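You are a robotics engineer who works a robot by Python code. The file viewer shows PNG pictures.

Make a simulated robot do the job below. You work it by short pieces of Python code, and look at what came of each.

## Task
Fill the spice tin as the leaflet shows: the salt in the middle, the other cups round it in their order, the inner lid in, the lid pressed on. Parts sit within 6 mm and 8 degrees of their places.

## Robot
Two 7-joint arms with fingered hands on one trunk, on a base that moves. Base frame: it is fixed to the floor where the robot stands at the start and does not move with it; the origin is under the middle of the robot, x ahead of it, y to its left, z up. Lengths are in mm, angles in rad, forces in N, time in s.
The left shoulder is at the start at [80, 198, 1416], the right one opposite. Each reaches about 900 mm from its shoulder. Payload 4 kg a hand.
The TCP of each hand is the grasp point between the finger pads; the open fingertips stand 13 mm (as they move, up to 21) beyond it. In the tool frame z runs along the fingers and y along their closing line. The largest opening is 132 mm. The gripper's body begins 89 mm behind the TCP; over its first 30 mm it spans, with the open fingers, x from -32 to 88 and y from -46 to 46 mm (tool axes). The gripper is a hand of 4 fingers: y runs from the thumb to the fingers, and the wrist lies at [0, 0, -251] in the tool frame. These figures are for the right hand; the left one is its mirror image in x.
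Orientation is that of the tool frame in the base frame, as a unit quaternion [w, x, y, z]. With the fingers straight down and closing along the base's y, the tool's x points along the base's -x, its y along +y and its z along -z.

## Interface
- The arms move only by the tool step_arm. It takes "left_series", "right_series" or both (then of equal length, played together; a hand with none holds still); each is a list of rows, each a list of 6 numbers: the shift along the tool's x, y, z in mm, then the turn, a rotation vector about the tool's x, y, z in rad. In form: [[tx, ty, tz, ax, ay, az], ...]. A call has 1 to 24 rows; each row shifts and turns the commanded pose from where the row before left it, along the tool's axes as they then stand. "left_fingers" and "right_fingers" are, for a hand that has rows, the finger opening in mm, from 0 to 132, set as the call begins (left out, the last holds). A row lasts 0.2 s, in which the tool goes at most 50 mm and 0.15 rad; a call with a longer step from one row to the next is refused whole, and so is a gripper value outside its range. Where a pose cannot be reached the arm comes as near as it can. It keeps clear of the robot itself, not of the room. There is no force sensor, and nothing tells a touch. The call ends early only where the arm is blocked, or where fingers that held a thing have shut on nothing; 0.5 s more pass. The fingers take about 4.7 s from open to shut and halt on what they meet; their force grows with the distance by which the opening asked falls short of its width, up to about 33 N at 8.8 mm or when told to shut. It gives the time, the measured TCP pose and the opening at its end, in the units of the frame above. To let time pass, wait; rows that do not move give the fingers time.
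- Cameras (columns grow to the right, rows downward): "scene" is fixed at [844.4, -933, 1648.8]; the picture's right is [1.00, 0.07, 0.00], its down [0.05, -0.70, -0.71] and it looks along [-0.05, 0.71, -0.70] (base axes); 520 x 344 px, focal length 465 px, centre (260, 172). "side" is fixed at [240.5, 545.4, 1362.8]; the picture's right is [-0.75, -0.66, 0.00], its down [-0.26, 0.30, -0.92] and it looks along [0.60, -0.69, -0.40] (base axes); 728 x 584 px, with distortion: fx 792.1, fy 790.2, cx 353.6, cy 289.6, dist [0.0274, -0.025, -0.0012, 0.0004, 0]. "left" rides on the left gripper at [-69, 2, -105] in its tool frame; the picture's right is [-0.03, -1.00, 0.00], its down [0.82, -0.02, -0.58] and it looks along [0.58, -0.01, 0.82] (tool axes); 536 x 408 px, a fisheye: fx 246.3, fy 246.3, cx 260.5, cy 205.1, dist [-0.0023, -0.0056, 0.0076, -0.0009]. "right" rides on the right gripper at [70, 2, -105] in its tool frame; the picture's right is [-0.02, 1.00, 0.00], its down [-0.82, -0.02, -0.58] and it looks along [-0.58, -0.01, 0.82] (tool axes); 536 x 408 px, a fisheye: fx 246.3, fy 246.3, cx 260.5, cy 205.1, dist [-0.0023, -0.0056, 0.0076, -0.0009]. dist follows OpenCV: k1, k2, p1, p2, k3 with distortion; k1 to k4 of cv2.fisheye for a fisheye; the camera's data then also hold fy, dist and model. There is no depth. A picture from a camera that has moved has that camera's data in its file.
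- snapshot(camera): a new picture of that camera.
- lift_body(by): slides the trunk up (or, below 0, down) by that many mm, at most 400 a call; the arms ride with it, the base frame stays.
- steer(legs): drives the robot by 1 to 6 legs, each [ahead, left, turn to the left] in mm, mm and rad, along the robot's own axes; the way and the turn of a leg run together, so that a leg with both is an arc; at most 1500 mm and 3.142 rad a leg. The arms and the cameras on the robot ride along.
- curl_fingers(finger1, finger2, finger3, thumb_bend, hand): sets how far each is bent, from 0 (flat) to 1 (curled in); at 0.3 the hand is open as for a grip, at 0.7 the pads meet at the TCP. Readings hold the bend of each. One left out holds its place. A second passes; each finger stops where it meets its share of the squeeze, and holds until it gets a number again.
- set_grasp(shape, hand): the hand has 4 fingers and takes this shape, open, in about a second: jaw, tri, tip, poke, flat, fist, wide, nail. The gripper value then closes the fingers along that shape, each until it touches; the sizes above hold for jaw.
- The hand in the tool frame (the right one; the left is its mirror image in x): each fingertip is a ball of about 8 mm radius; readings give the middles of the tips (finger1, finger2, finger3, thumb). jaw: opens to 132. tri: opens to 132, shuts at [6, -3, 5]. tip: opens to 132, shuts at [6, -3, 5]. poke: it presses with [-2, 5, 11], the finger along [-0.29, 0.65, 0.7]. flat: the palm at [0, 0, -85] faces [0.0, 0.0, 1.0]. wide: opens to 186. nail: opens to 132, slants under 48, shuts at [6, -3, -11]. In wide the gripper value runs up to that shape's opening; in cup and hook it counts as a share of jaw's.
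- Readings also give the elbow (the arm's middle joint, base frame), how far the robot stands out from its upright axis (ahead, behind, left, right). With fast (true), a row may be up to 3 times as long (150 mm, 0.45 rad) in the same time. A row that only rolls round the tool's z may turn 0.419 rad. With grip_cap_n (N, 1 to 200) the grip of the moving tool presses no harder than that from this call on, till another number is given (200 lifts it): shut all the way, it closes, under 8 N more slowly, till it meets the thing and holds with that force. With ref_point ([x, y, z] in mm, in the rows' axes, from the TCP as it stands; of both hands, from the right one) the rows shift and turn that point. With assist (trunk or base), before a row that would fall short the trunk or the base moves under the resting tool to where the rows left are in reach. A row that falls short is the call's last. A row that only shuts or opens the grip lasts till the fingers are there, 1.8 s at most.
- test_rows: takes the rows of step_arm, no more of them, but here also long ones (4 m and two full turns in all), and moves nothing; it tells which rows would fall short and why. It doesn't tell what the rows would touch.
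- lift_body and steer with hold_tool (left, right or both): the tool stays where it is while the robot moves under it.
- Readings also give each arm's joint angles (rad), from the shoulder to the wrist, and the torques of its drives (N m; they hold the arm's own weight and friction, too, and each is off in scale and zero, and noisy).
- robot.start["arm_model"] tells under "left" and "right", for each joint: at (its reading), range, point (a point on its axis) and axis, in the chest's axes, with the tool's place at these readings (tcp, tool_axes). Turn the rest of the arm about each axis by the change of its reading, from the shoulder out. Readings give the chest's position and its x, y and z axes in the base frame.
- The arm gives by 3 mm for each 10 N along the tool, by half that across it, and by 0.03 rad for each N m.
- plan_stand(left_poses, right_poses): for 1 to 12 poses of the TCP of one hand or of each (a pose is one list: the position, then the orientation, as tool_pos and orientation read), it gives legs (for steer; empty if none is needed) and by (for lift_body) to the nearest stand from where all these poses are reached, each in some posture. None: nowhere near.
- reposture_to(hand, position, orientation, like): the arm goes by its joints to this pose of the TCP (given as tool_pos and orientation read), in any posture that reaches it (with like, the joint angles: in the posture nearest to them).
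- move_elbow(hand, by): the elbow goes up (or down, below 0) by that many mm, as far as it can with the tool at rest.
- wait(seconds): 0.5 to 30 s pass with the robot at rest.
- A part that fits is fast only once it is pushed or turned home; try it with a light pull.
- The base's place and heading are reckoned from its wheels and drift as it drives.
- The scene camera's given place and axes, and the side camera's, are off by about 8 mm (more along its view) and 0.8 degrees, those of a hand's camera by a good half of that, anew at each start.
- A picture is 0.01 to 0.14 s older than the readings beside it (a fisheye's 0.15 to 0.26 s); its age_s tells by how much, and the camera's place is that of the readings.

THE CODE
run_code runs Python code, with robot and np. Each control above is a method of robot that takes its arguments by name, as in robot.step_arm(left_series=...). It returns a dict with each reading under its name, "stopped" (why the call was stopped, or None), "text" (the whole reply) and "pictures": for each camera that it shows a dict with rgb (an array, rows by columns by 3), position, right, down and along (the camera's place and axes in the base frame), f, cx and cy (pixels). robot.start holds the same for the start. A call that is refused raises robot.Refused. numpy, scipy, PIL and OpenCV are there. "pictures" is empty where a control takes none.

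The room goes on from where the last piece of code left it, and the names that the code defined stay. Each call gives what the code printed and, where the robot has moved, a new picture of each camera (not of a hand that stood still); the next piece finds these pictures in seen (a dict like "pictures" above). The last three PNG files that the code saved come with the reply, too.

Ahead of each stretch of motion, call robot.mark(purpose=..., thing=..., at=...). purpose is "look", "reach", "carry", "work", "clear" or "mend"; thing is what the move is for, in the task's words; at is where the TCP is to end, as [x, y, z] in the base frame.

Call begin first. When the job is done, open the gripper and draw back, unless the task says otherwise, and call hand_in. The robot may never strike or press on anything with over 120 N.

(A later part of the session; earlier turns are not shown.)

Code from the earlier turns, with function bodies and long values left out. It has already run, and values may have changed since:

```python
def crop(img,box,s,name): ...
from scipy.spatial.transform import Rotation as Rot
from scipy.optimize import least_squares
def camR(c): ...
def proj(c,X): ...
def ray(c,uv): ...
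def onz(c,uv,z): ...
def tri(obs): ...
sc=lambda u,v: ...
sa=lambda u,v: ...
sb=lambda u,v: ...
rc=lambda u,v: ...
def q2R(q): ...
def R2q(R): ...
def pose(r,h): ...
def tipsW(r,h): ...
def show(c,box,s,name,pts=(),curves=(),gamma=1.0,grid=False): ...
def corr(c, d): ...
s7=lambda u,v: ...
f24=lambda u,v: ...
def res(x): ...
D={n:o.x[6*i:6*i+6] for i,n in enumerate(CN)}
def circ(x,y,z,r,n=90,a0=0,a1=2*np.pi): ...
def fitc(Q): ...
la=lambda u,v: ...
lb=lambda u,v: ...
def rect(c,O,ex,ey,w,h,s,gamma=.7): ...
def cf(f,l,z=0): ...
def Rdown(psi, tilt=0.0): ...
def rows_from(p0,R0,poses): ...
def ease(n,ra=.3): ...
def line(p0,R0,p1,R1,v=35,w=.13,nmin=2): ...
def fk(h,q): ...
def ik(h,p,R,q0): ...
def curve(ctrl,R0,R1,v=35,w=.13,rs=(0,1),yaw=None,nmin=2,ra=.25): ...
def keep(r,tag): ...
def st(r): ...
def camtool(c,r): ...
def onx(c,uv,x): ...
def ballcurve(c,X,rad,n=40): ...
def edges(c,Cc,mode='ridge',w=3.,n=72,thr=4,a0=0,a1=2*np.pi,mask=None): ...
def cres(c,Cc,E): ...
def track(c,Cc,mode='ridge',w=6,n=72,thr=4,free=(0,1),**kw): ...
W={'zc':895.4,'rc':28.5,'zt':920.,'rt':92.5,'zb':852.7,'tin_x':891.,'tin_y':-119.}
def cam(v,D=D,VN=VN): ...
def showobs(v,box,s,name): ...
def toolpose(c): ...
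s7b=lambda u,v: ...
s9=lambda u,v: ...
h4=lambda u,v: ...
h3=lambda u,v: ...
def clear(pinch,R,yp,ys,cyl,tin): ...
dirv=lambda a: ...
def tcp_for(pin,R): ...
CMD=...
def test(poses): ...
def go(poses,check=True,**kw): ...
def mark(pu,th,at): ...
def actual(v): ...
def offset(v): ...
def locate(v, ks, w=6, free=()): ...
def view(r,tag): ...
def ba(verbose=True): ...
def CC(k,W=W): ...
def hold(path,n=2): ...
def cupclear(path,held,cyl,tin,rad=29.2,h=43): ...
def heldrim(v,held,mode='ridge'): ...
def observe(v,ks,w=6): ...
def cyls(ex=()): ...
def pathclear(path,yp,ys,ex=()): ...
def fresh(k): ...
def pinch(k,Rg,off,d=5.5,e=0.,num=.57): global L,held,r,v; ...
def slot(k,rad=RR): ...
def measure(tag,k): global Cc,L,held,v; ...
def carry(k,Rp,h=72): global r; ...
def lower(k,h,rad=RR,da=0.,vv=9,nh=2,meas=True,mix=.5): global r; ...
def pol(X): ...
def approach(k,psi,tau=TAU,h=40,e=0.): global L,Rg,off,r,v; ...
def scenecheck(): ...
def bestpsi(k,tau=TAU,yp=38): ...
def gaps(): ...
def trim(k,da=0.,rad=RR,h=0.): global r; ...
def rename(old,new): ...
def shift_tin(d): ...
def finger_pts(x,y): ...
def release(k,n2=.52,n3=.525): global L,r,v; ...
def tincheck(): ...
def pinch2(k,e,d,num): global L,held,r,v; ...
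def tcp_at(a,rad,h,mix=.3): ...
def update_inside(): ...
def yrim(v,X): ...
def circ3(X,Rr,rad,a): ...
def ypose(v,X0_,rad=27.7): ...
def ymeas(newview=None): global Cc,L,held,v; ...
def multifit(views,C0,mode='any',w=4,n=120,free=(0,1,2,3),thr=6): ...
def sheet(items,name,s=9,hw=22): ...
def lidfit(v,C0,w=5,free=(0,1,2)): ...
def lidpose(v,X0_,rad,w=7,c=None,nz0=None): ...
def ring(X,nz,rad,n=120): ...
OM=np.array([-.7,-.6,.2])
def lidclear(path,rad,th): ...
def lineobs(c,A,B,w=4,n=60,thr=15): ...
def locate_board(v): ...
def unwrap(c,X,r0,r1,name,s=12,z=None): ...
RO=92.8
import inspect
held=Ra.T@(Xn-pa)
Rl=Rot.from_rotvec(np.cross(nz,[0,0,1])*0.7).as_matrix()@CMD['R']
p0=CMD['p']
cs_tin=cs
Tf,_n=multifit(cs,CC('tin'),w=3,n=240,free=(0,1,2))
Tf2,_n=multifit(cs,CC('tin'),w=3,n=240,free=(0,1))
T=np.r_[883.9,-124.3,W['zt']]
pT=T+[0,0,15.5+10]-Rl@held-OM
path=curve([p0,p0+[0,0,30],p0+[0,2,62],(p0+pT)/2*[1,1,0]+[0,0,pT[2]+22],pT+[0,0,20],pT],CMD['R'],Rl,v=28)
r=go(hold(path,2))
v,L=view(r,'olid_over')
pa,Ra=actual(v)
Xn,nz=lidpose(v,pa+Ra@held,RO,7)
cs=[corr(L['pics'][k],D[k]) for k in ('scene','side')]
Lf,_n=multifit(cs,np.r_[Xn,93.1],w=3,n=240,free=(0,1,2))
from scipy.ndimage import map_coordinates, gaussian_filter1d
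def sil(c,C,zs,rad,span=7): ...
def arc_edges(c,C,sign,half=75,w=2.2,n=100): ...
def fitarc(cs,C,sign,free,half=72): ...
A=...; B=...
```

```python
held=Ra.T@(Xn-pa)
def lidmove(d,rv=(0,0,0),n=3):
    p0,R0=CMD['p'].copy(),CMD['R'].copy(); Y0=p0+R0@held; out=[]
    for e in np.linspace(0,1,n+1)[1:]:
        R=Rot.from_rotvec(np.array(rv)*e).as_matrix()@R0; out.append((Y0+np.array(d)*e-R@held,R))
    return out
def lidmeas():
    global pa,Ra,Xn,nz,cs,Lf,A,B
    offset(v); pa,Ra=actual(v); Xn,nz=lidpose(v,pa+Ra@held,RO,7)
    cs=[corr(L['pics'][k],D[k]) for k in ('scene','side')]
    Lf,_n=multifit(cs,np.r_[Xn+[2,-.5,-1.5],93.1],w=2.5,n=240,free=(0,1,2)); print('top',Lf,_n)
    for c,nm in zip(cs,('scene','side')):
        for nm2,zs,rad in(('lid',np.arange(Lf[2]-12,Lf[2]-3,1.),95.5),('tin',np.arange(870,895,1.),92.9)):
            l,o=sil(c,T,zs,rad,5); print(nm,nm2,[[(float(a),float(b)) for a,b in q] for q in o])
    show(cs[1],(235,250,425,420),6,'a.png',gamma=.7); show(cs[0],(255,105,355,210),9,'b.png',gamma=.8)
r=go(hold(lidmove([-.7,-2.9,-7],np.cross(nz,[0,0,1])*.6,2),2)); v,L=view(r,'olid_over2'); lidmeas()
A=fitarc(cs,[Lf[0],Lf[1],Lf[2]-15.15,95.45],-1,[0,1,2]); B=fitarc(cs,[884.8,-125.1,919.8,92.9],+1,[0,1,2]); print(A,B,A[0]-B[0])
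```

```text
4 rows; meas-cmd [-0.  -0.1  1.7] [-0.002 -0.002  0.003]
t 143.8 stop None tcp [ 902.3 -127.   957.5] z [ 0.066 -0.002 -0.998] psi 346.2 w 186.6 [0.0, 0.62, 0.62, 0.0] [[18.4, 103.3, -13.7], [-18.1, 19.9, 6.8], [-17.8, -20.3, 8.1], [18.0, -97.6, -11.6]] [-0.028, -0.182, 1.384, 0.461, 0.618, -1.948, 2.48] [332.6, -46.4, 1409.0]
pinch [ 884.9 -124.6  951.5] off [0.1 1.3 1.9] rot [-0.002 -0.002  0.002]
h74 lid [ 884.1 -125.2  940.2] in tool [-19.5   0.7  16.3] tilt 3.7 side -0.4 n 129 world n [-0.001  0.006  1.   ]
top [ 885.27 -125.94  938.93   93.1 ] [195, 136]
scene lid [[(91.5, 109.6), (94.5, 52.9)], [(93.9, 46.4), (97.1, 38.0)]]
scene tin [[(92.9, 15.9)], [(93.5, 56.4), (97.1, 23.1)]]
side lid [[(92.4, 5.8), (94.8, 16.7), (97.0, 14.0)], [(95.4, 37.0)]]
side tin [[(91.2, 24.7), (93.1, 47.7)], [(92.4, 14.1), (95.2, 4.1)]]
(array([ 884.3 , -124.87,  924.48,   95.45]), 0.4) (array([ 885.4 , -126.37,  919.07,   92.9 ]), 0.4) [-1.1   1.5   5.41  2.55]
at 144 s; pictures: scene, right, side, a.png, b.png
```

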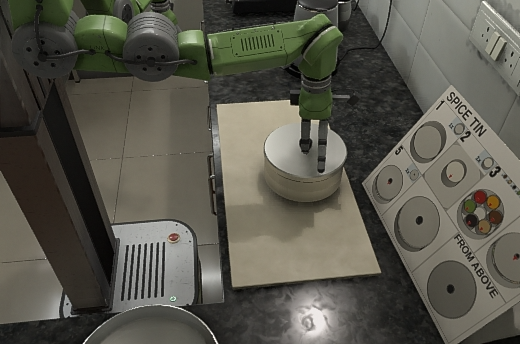

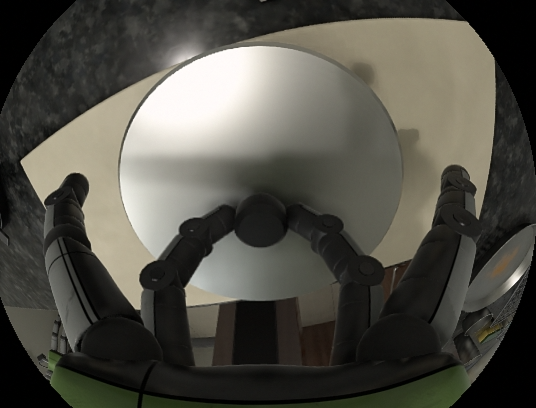

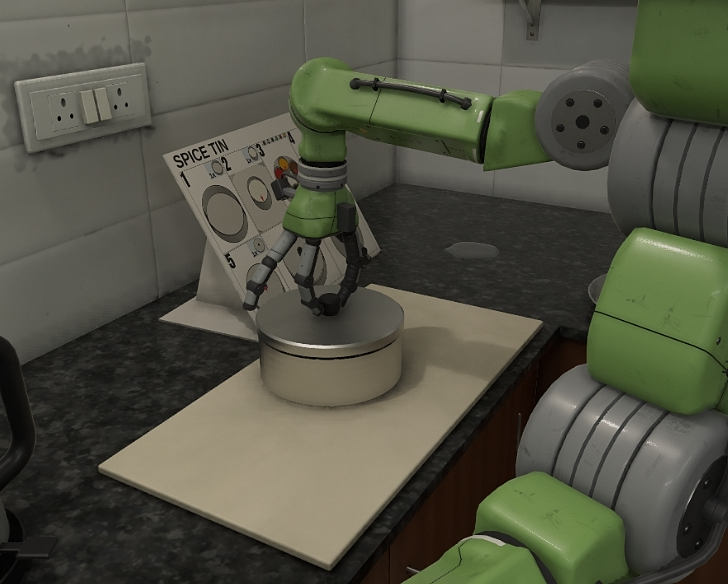

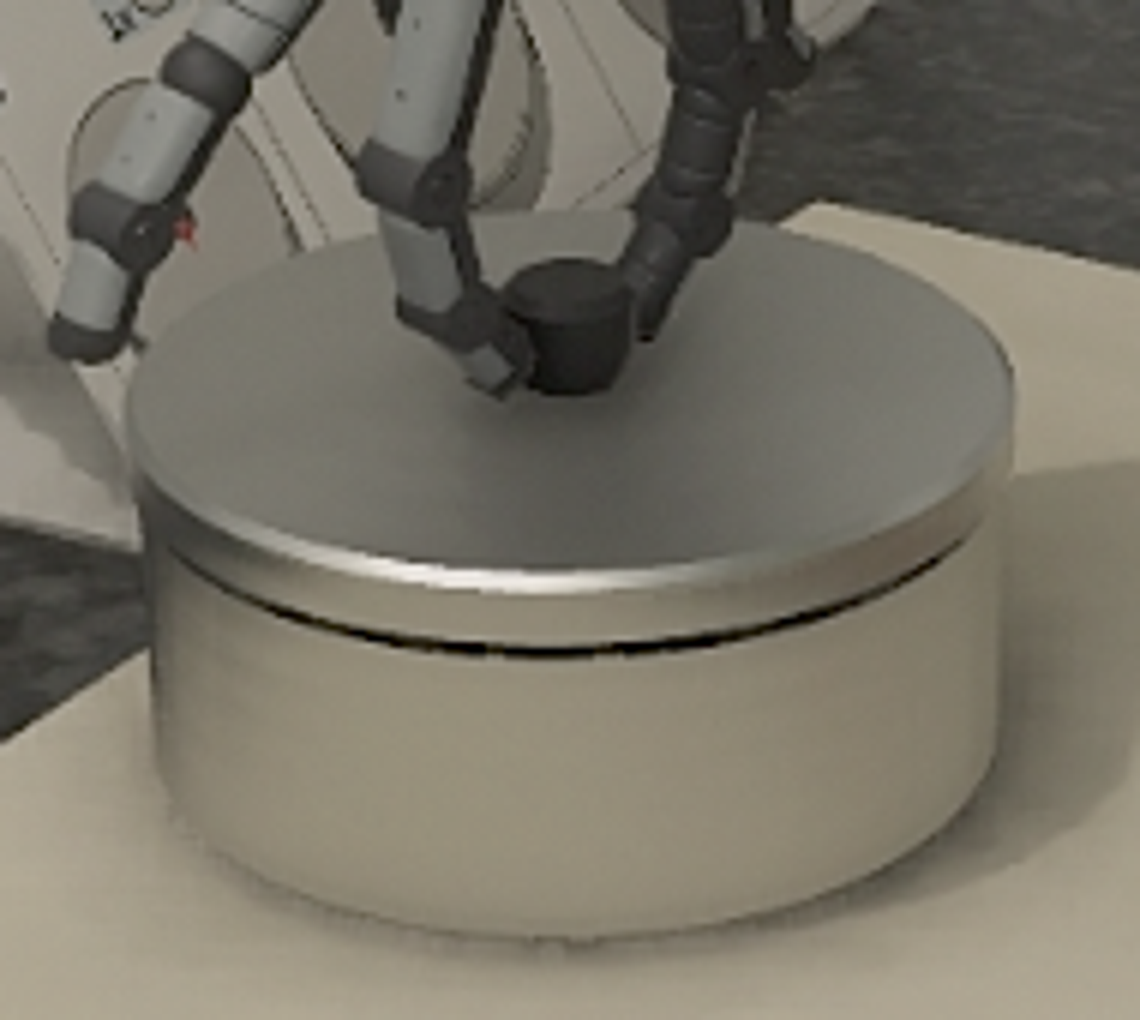

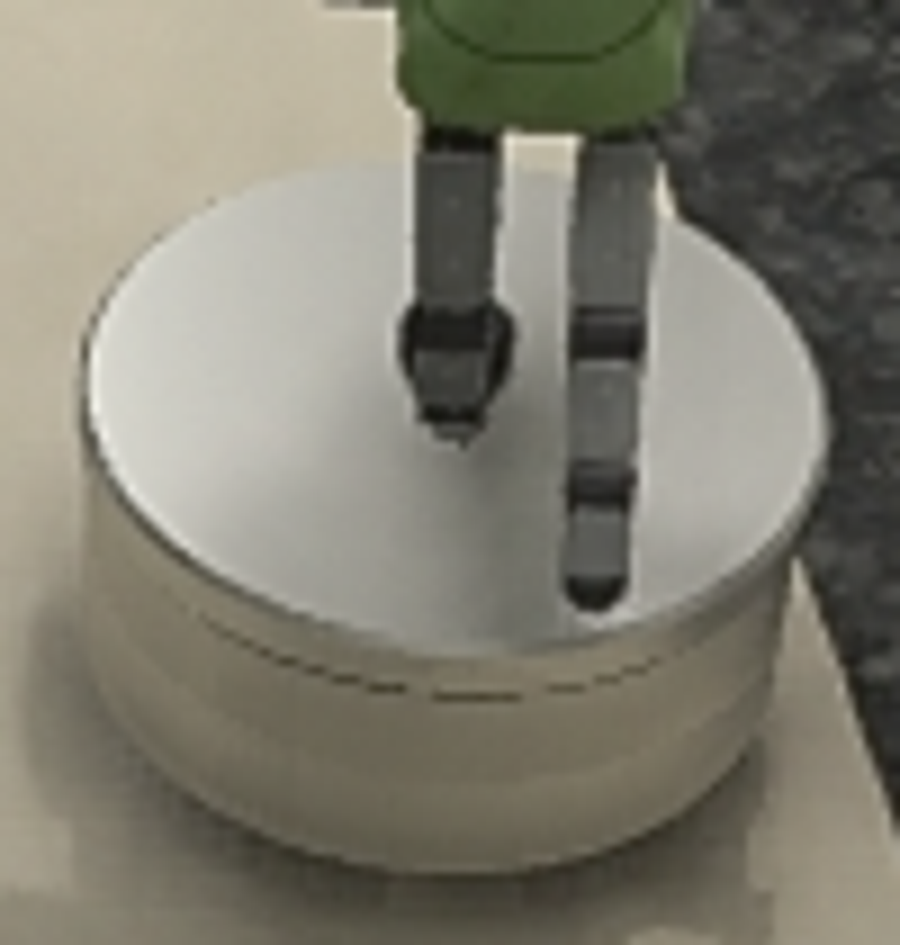

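```python
print([k for k in r.keys()])
tk=[k for k in r.keys() if 'torq' in k and 'right' in k][0]; tq0=np.array(r[tk]); print(tq0)
r=go(hold(lidmove([.2,0,-12],(0.002,0,0),4),2)); v,L=view(r,'olid_on'); lidmeas(); print(np.array(r[tk])-tq0)
```

```text
['stopped', 'text', 'time_s', 'left_tool_pos', 'left_orientation', 'left_grip_width', 'left_shape', 'left_bend', 'left_fingertips', 'left_joint angles', 'left_joint torques', 'left_elbow', 'right_tool_pos', 'right_orientation', 'right_grip_width', 'right_shape', 'right_bend', 'right_fingertips', 'right_joint angles', 'right_joint torques', 'right_elbow', "right joints allow a turn about the tool's z of", 'trunk travel left (down, up)', 'robot x, y, heading', 'stands out', 'chest position', 'chest axes', 'pictures']
[-0.46 12.52 11.15  5.82 -0.13 -0.05 -0.07]
6 rows; meas-cmd [-1.6 -0.2  0.6] [ 0.003 -0.     0.002]
t 145.1 stop None tcp [ 900.9 -127.1  944.4] z [ 0.064  0.004 -0.998] psi 346.1 w 186.6 [0.0, 0.62, 0.62, 0.0] [[18.4, 103.3, -13.7], [-18.3, 20.1, 8.3], [-17.8, -20.3, 8.1], [18.0, -97.6, -11.6]] [-0.023, -0.178, 1.354, 0.461, 0.607, -1.911, 2.457] [332.8, -46.3, 1409.0]
pinch [ 883.3 -124.6  938.2] off [-1.6  1.3  0.6] rot [ 0.002 -0.001  0.003]
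h75 lid [ 882.7 -124.9  926.8] in tool [-19.4   0.4  16.3] tilt 3.7 side -0.6 n 114 world n [0.001 0.002 1.   ]
top [ 884.57 -126.15  925.51   93.1 ] [202, 105]
scene lid [[(91.9, 75.1), (96.1, 57.9)], [(93.0, 46.7), (96.5, 43.8)]]
scene tin [[(89.5, 5.5), (93.2, 16.5)], [(90.2, 13.6), (93.6, 47.5), (97.3, 18.7)]]
side lid [[(93.3, 26.3), (95.7, 44.1), (99.5, 11.7)], [(93.9, 8.0), (95.5, 18.3)]]
side tin [[(91.2, 29.4), (93.1, 49.0)], [(92.5, 16.7), (95.3, 4.8)]]
[ 0.33 -0.1   0.14  0.21  0.05 -0.09 -0.04]
at 145 s; pictures: scene, right, side, a.png, b.png
```

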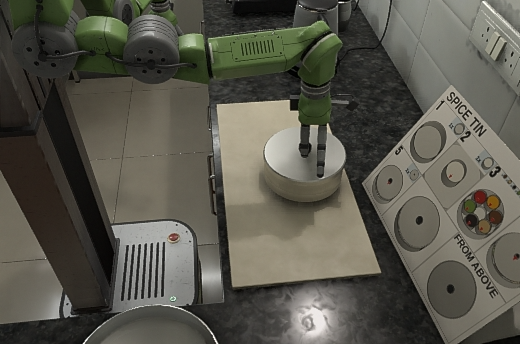

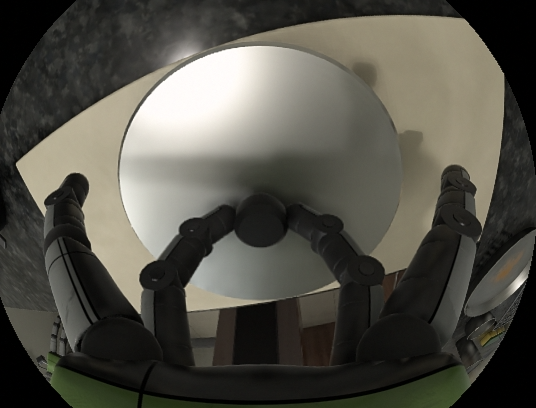

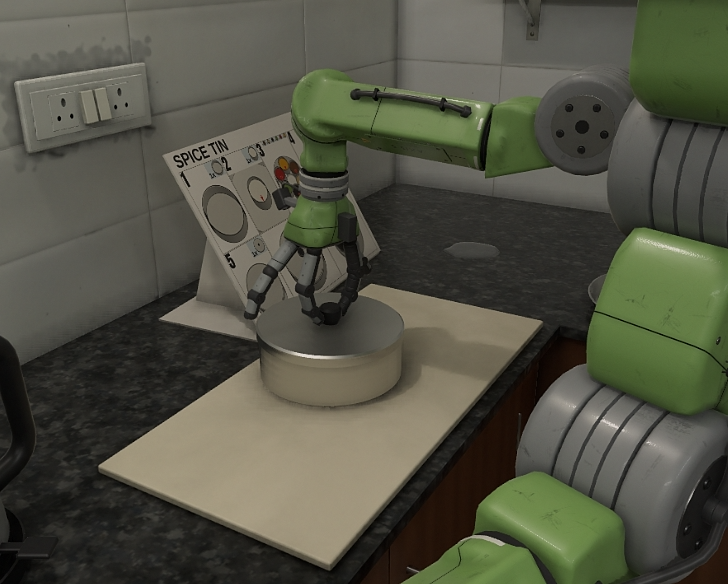

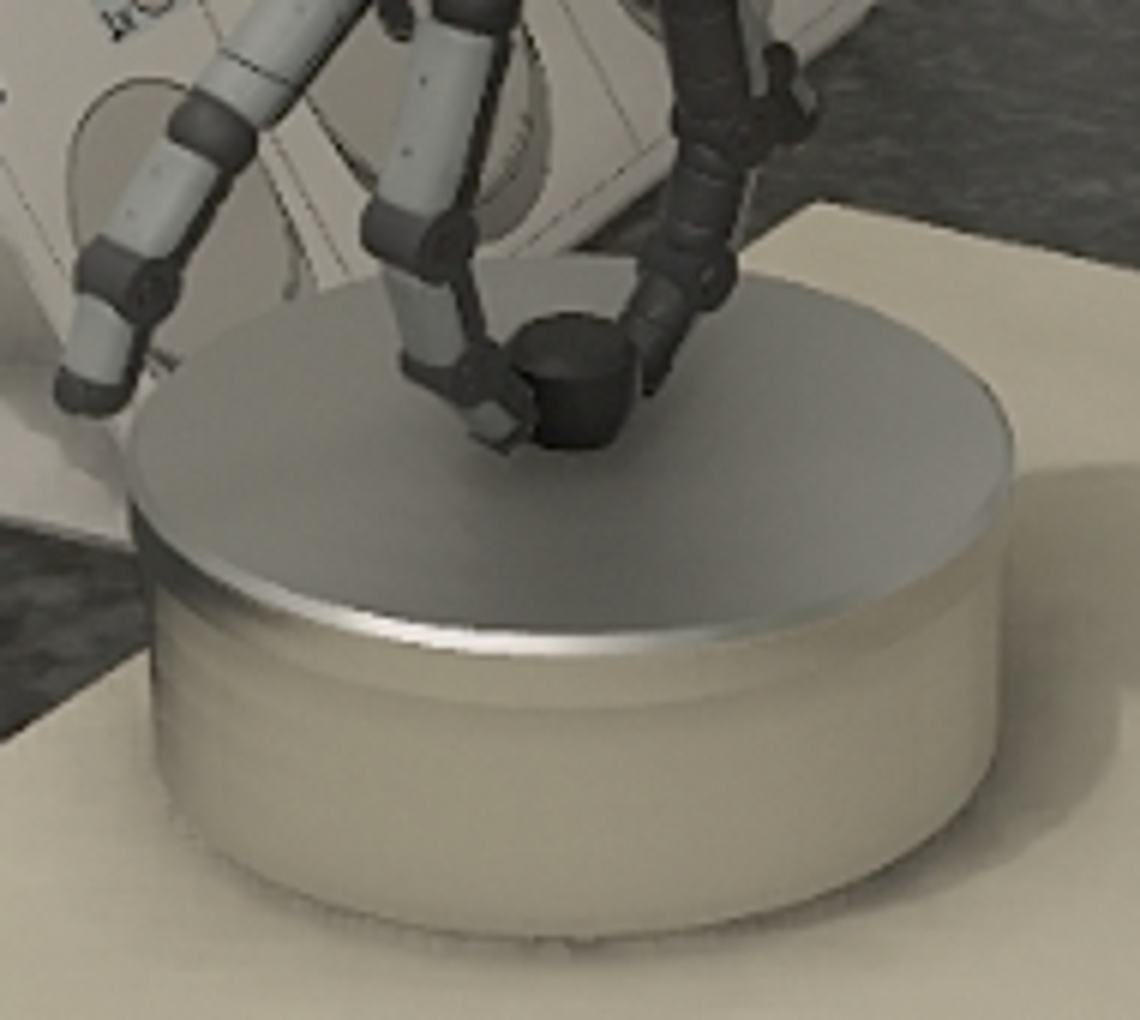

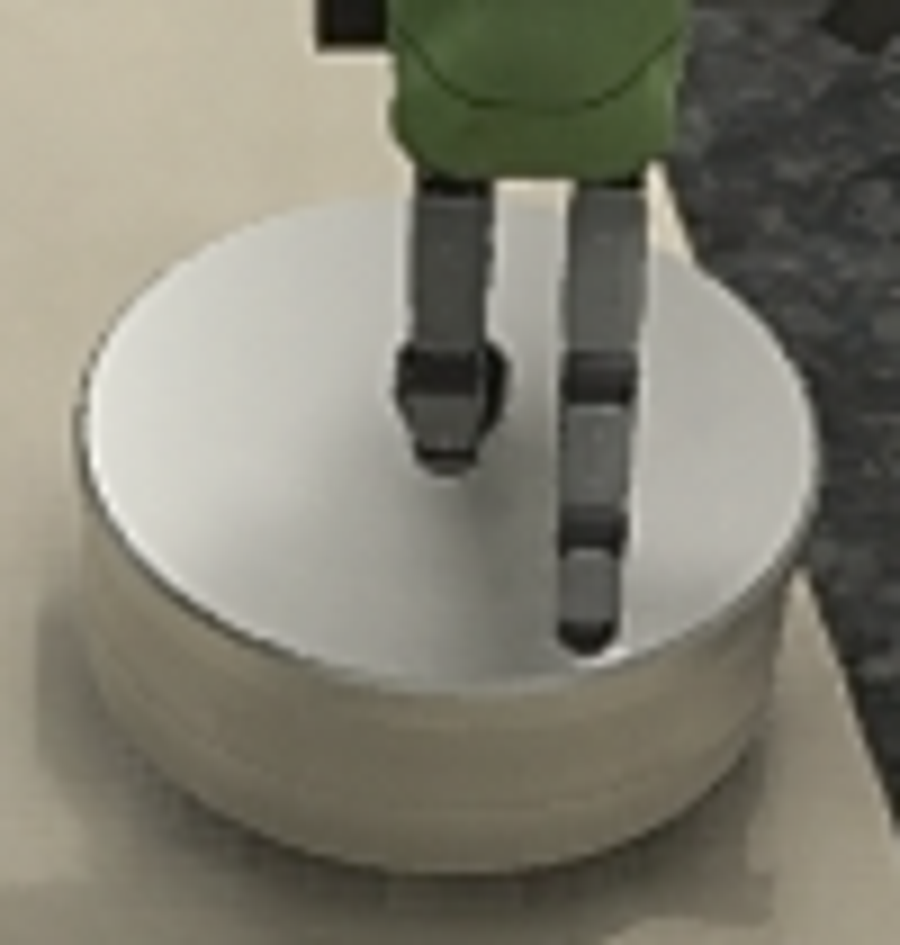

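```python
AM=robot.start['arm_model']['right']; print(AM if len(str(AM))<1500 else str(AM)[:1500])
tq0=(tq0+np.array(r[tk]))/2
p_on=CMD['p'].copy()
mark('work','the lid',CMD['p']+[0,0,-15])
r=go(hold(lidmove([.4,0,-15],(0,0,0),5),2)); v,L=view(r,'olid_press'); lidmeas(); print(np.array(r[tk])-tq0, r['chest axes'])
```

```text
{'at': [0.21223, -0.68225, 1.18525, 1.4591, 1.03568, -2.56598, -0.7456], 'range': [[-1.8675, 1.8675], [-1.15192, 2.16421], [-0.45379, 1.65806], [0.03491, 2.56563], [-2.86234, 2.86234], [-2.86234, 2.86234], [-3.00197, 3.00197]], 'point': [[78.3, -197.0, 100.3], [78.4, -197.1, 0.3], [-25.0, -174.8, -130.2], [85.2, -198.5, -259.8], [186.8, -220.4, -255.8], [374.3, -260.8, -176.4], [374.5, -260.9, -246.4]], 'axis': [[0.0011, -0.0003, -1.0], [-0.2106, -0.9776, 0.0001], [-0.2106, -0.9776, 0.0001], [-0.2106, -0.9776, 0.0001], [0.9033, -0.1946, 0.3824], [0.6373, -0.589, -0.497], [0.0037, -0.0015, -1.0]], 'slides': [False, False, False, False, False, False, False], 'tcp': [375.2, -261.2, -427.8], 'tool_axes': [[-1.0, 0.0012, -0.0037], [0.0012, 1.0, -0.0015], [0.0037, -0.0015, -1.0]]}
7 rows; meas-cmd [ 0.4  0.2 10. ] [0.004 0.002 0.006]
t 146.6 stop None tcp [ 903.3 -126.7  938.8] z [ 0.062  0.007 -0.998] psi 346.3 w 186.6 [0.0, 0.62, 0.62, 0.0] [[18.4, 103.3, -13.7], [-18.3, 20.4, 7.4], [-18.3, -20.4, 7.2], [18.0, -97.6, -11.6]] [-0.021, -0.148, 1.319, 0.447, 0.599, -1.89, 2.443] [330.9, -47.6, 1409.3]
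pinch [ 886.1 -124.7  932.3] off [0.8 1.2 9.6] rot [0.004 0.001 0.004]
h76 lid [ 884.9 -125.   923.2] in tool [-19.7   0.4  14. ] tilt 3.7 side -0.6 n 120 world n [0.002 0.002 1.   ]
top [ 885.27 -125.66  922.88   93.1 ] [186, 150]
scene lid [[(91.4, 98.2), (95.2, 42.7)], [(93.7, 48.2), (96.9, 35.5)]]
scene tin [[(93.2, 16.7)], [(88.6, 19.7), (94.0, 46.2), (97.3, 14.3)]]
side lid [[(93.7, 10.8), (96.0, 38.7)], [(93.9, 8.8), (95.5, 15.1), (97.0, 7.6)]]
side tin [[(91.2, 32.0), (93.1, 47.9)], [(92.5, 17.6), (95.2, 5.3)]]
[ 0.305 -5.62  -6.16  -4.605 -0.175  0.615  0.02 ] [[0.9804, 0.1968, 0.001], [-0.1968, 0.9804, -0.0013], [-0.0012, 0.0011, 1.0]]
at 147 s; pictures: scene, right, side, a.png, b.png
```

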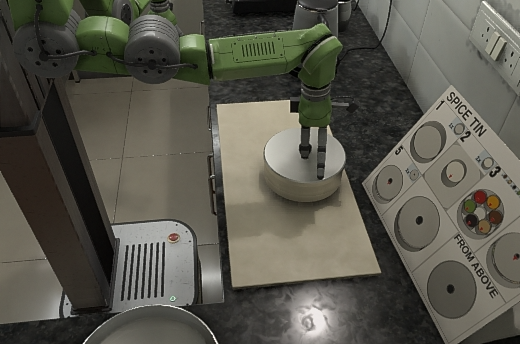

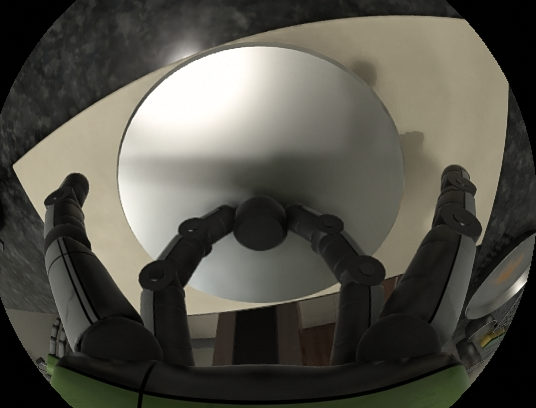

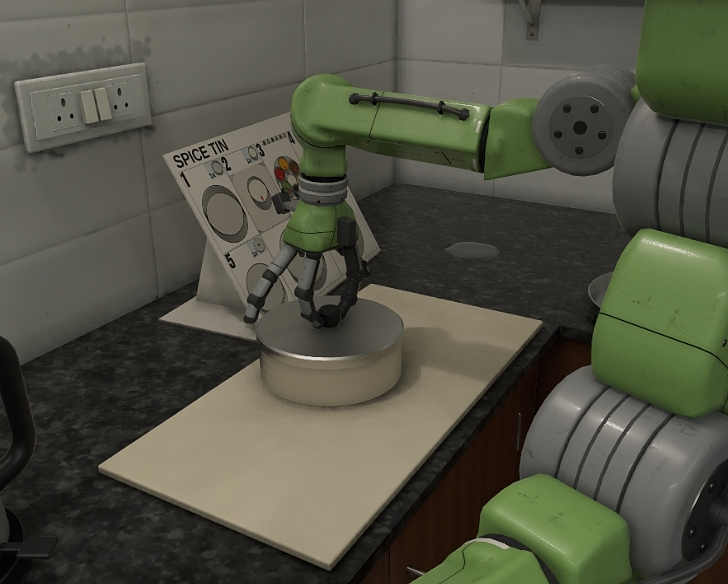

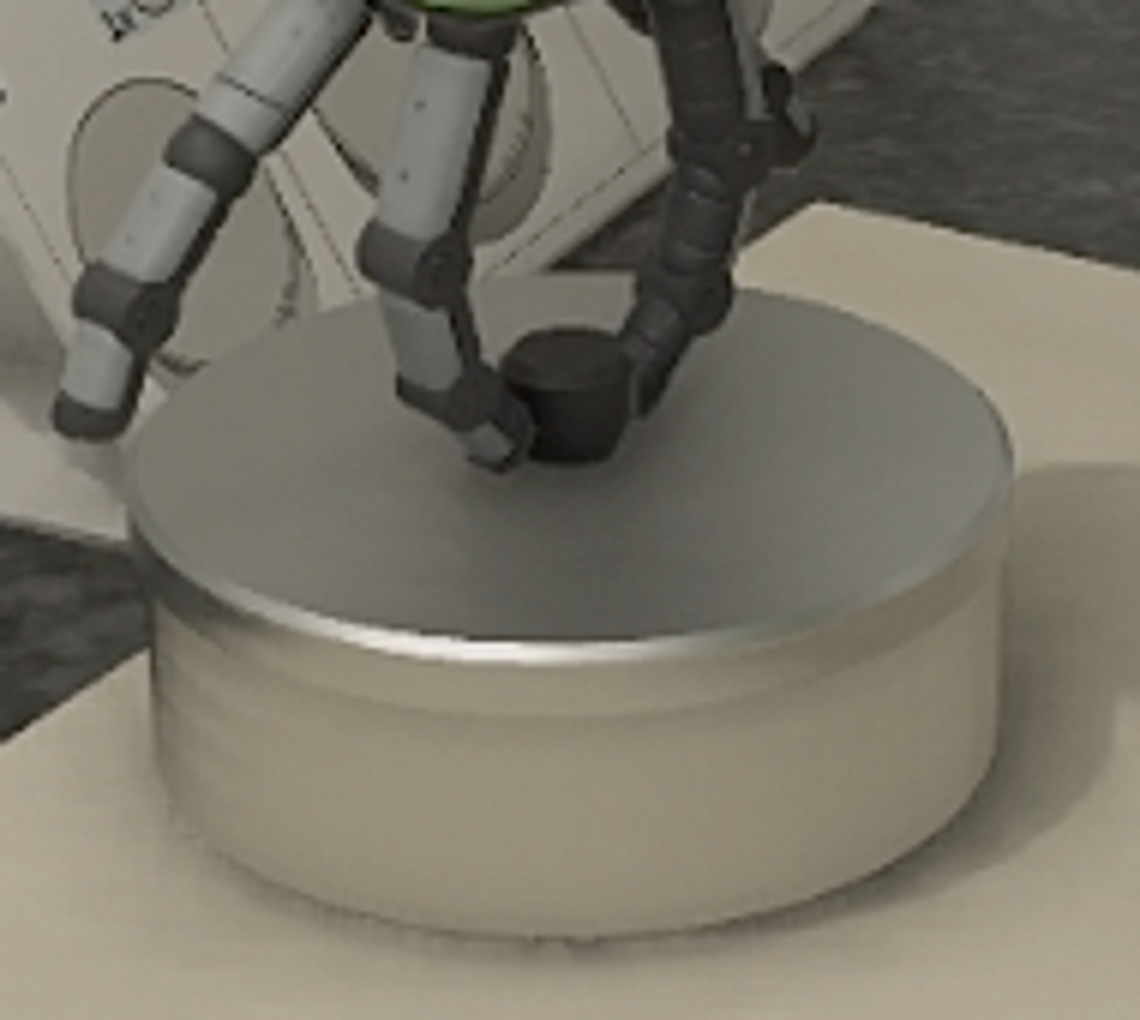

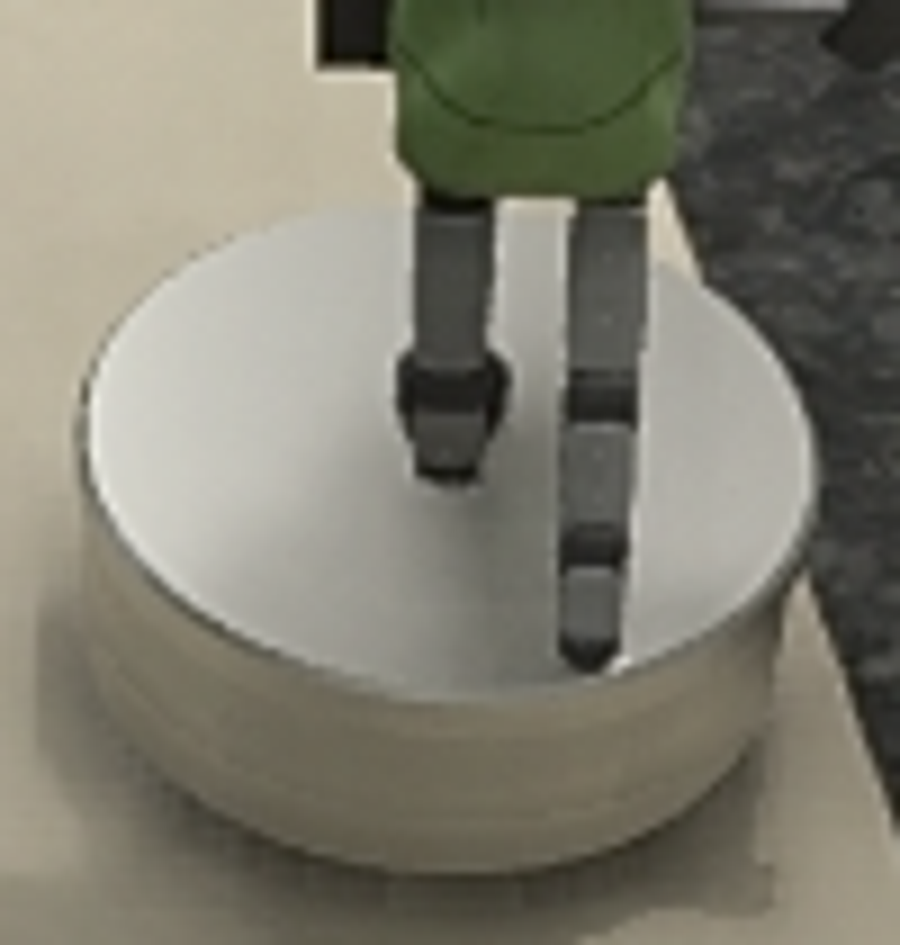

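```python
def jac(r,pt):
    q=np.array(r['right_joint angles']); P=np.array(AM['point'],float); Ax=np.array(AM['axis'],float); t=np.array(AM['tcp'],float)
    for i in range(7):
        Rr=Rot.from_rotvec(Ax[i]*(q[i]-AM['at'][i]))
        for j in range(i+1,7): P[j]=P[i]+Rr.apply(P[j]-P[i]); Ax[j]=Rr.apply(Ax[j])
        t=P[i]+Rr.apply(t-P[i])
    Cx=np.array(r['chest axes']).T; c0=np.array(r['chest position']); P=P@Cx.T+c0; Ax=Ax@Cx.T
    return np.cross(Ax,(pt-P)/1000),Cx@t+c0
def force(r):
    J,t=jac(r,Xn+[0,0,8]); dt=np.array(r[tk])-tq0
    F=np.linalg.lstsq(J,dt,rcond=None)[0]; print('tcp model',t.round(0),'F on lid',F.round(1),'res',(J@F-dt).round(2),'Jz',J[:,2].round(2))
force(r)
```

```text
tcp model [ 903. -126.  940.] F on lid [  2.7   0.1 -15.5] res [-0.07 -0.06 -0.34  0.63 -0.01 -0.2  -0.02] Jz [0.   0.45 0.47 0.31 0.   0.   0.  ]
at 147 s; pictures: none, as the robot has not moved
```

```python
mark('work','the lid',CMD['p']+[0,0,9])
try:
    r=go(hold(lidmove([-.8,0,-10],(0,0,0),4),2))
except AssertionError as e:
    print('stopped',e); raise
v,L=view(r,'olid_press2'); held=Ra.T@(Xn-pa); lidmeas(); force(r)
```

```text
6 rows; meas-cmd [ 0.6  0.4 19. ] [0.003 0.004 0.006]
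t 147.9 stop None tcp [ 902.7 -126.5  937.8] z [ 0.06   0.005 -0.998] psi 346.3 w 186.6 [0.0, 0.62, 0.63, 0.0] [[18.4, 103.3, -13.7], [-17.3, 21.0, 6.8], [-18.3, -19.5, 6.2], [18.0, -97.6, -11.6]] [-0.017, -0.127, 1.302, 0.435, 0.599, -1.887, 2.438] [326.3, -46.4, 1409.9]
pinch [ 884.2 -124.2  931.5] off [-0.3  1.7 18.9] rot [0.004 0.005 0.006]
h77 lid [ 882.9 -124.5  923.3] in tool [-19.8   0.5  13.1] tilt 3.5 side -0.7 n 114 world n [0.004 0.004 1.   ]
top [ 885.33 -125.61  922.89   93.1 ] [184, 149]
scene lid [[(91.4, 89.8), (94.9, 34.9)], [(93.8, 47.6), (96.7, 36.0)]]
scene tin [[(89.6, 3.9), (93.2, 15.0)], [(88.6, 18.3), (94.0, 43.4), (97.4, 13.2)]]
side lid [[(93.9, 11.3), (96.1, 41.0)], [(91.0, 2.4), (92.6, 2.0), (94.0, 7.0), (95.6, 7.8), (97.0, 3.1)]]
side tin [[(91.3, 32.9), (93.1, 47.9)], [(92.5, 17.1), (95.2, 5.2)]]
tcp model [ 902. -126.  940.] F on lid [  6.6   0.8 -30.4] res [-0.1   0.07 -0.56  0.77  0.04 -0.4  -0.02] Jz [ 0.    0.45  0.47  0.3   0.   -0.    0.  ]
at 148 s; pictures: scene, side, a.png, b.png
```

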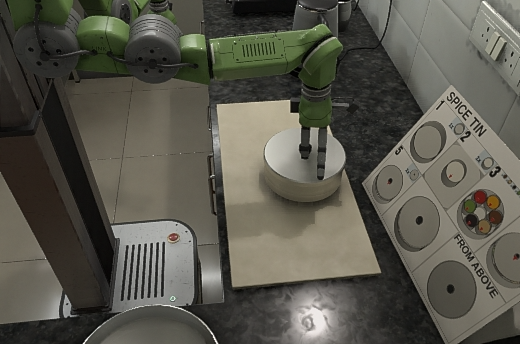

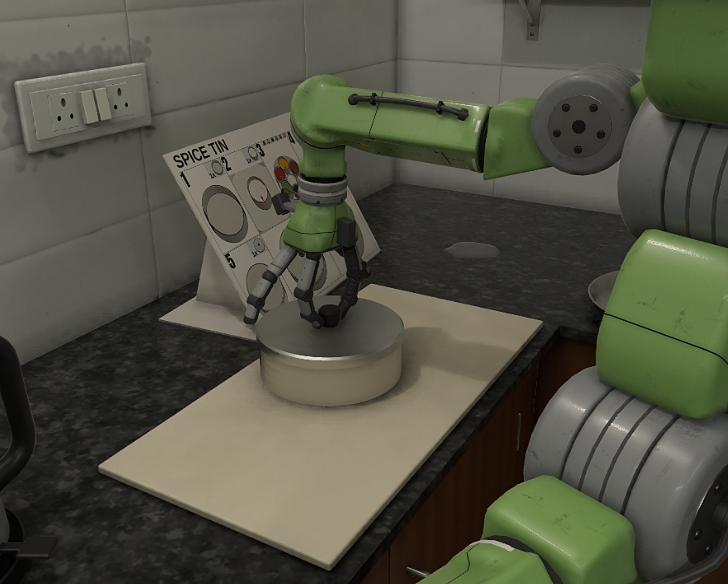

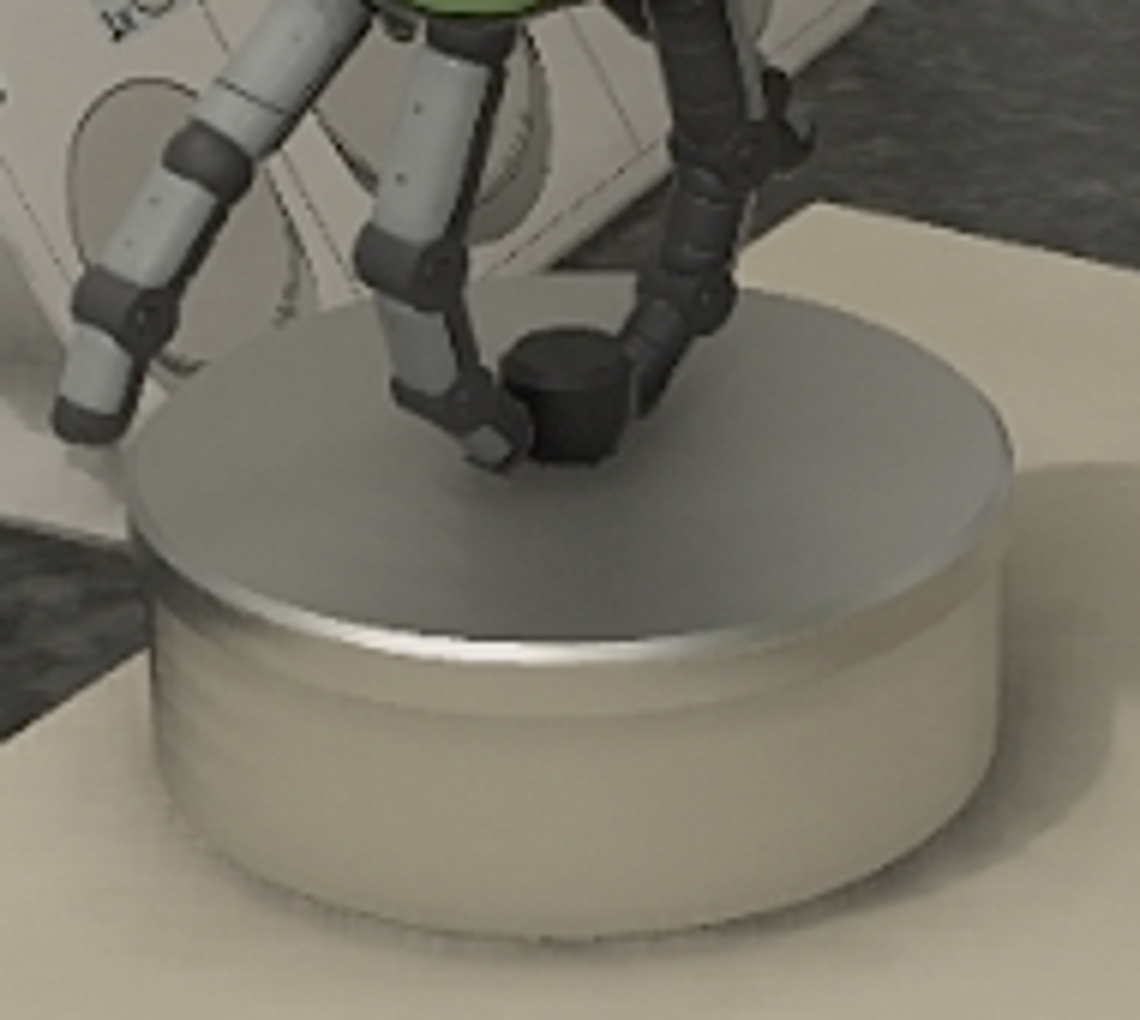

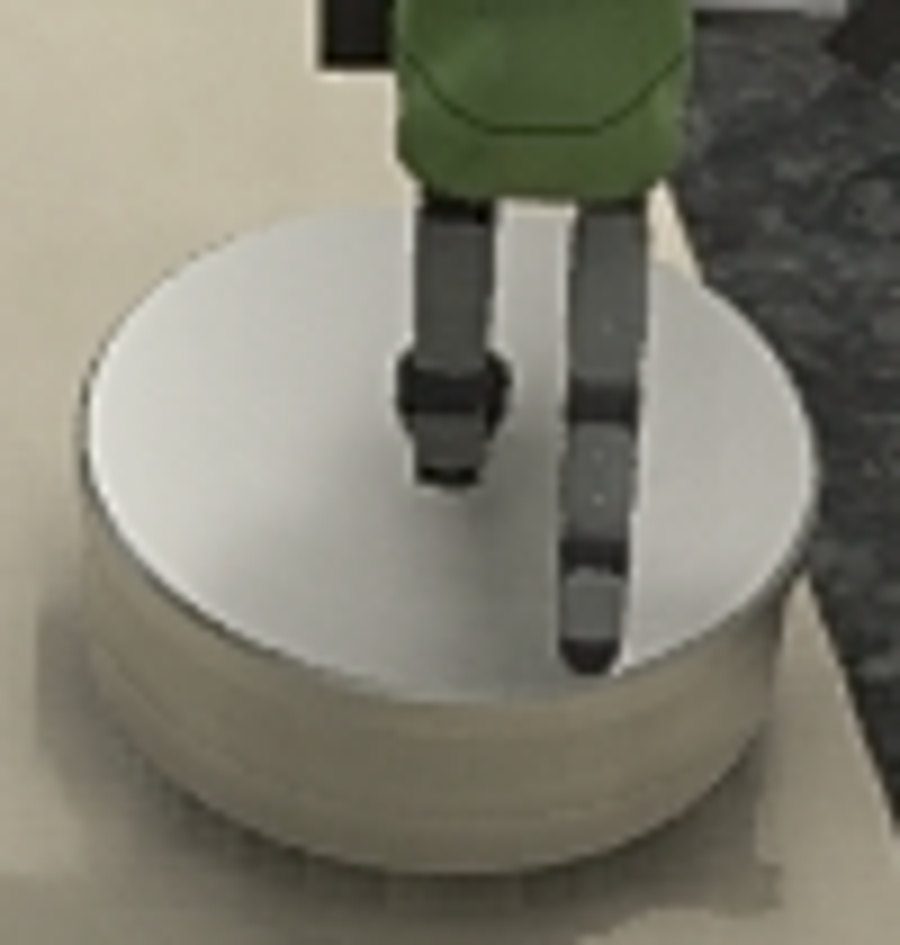

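```python
cs_press=cs; Lf_press=Lf.copy()
dz=946.5-CMD['p'][2]
mark('work','the lid',CMD['p']+[.6,0,dz])
r=go(hold(lidmove([.6,0,dz],(0,0,0),5),2))
v,L=view(r,'olid_pull'); held=np.array([-19.5,.5,15.8]); lidmeas(); force(r)
for cc in (cs_press,cs): print('tin foot',fitarc(cc,[884.5,-125.3,854,92],-1,[0,1,2],60))
```

```text
7 rows; meas-cmd [ 0.5 -1.1 -2.1] [ 0.002 -0.     0.004]
t 149.4 stop None tcp [ 903.2 -128.   944.4] z [ 0.064  0.004 -0.998] psi 346.2 w 186.6 [0.0, 0.62, 0.61, 0.0] [[18.4, 103.3, -13.7], [-18.0, 20.9, 7.3], [-18.2, -21.3, 8.0], [18.0, -97.6, -11.6]] [-0.021, -0.176, 1.36, 0.452, 0.606, -1.909, 2.454] [333.9, -48.3, 1408.6]
pinch [ 887.1 -125.5  939.3] off [ 2.   0.5 -1. ] rot [ 0.002 -0.002  0.003]
h78 lid [ 886.2 -123.8  925.2] in tool [-20.   -1.5  19.1] tilt 5.4 side -2.2 n 96 world n [0.03  0.03  0.999]
top [ 885.84 -126.1   922.9    93.1 ] [186, 155]
scene lid [[(91.3, 118.3), (94.1, 75.4)], [(97.0, 47.5)]]
scene tin [[(92.9, 11.3)], [(88.7, 17.0), (90.4, 17.3), (94.9, 52.7), (97.4, 13.6)]]
side lid [[(93.9, 18.2), (96.1, 48.4)], [(94.0, 7.4), (95.5, 11.0), (96.9, 6.5)]]
side tin [[(91.3, 30.4), (93.1, 45.9)], [(92.3, 17.2), (95.5, 4.4)]]
tcp model [ 902. -128.  946.] F on lid [3.4 0.  3.1] res [ 0.16 -0.46  0.34  0.14  0.06  0.39  0.09] Jz [0.   0.45 0.48 0.31 0.   0.   0.  ]
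tin foot (array([ 885.06, -126.01,  855.11,   92.  ]), 0.13)
tin foot (array([ 885.57, -126.3 ,  855.14,   92.  ]), 0.22)
at 149 s; pictures: scene, right, left, side, a.png, b.png
```

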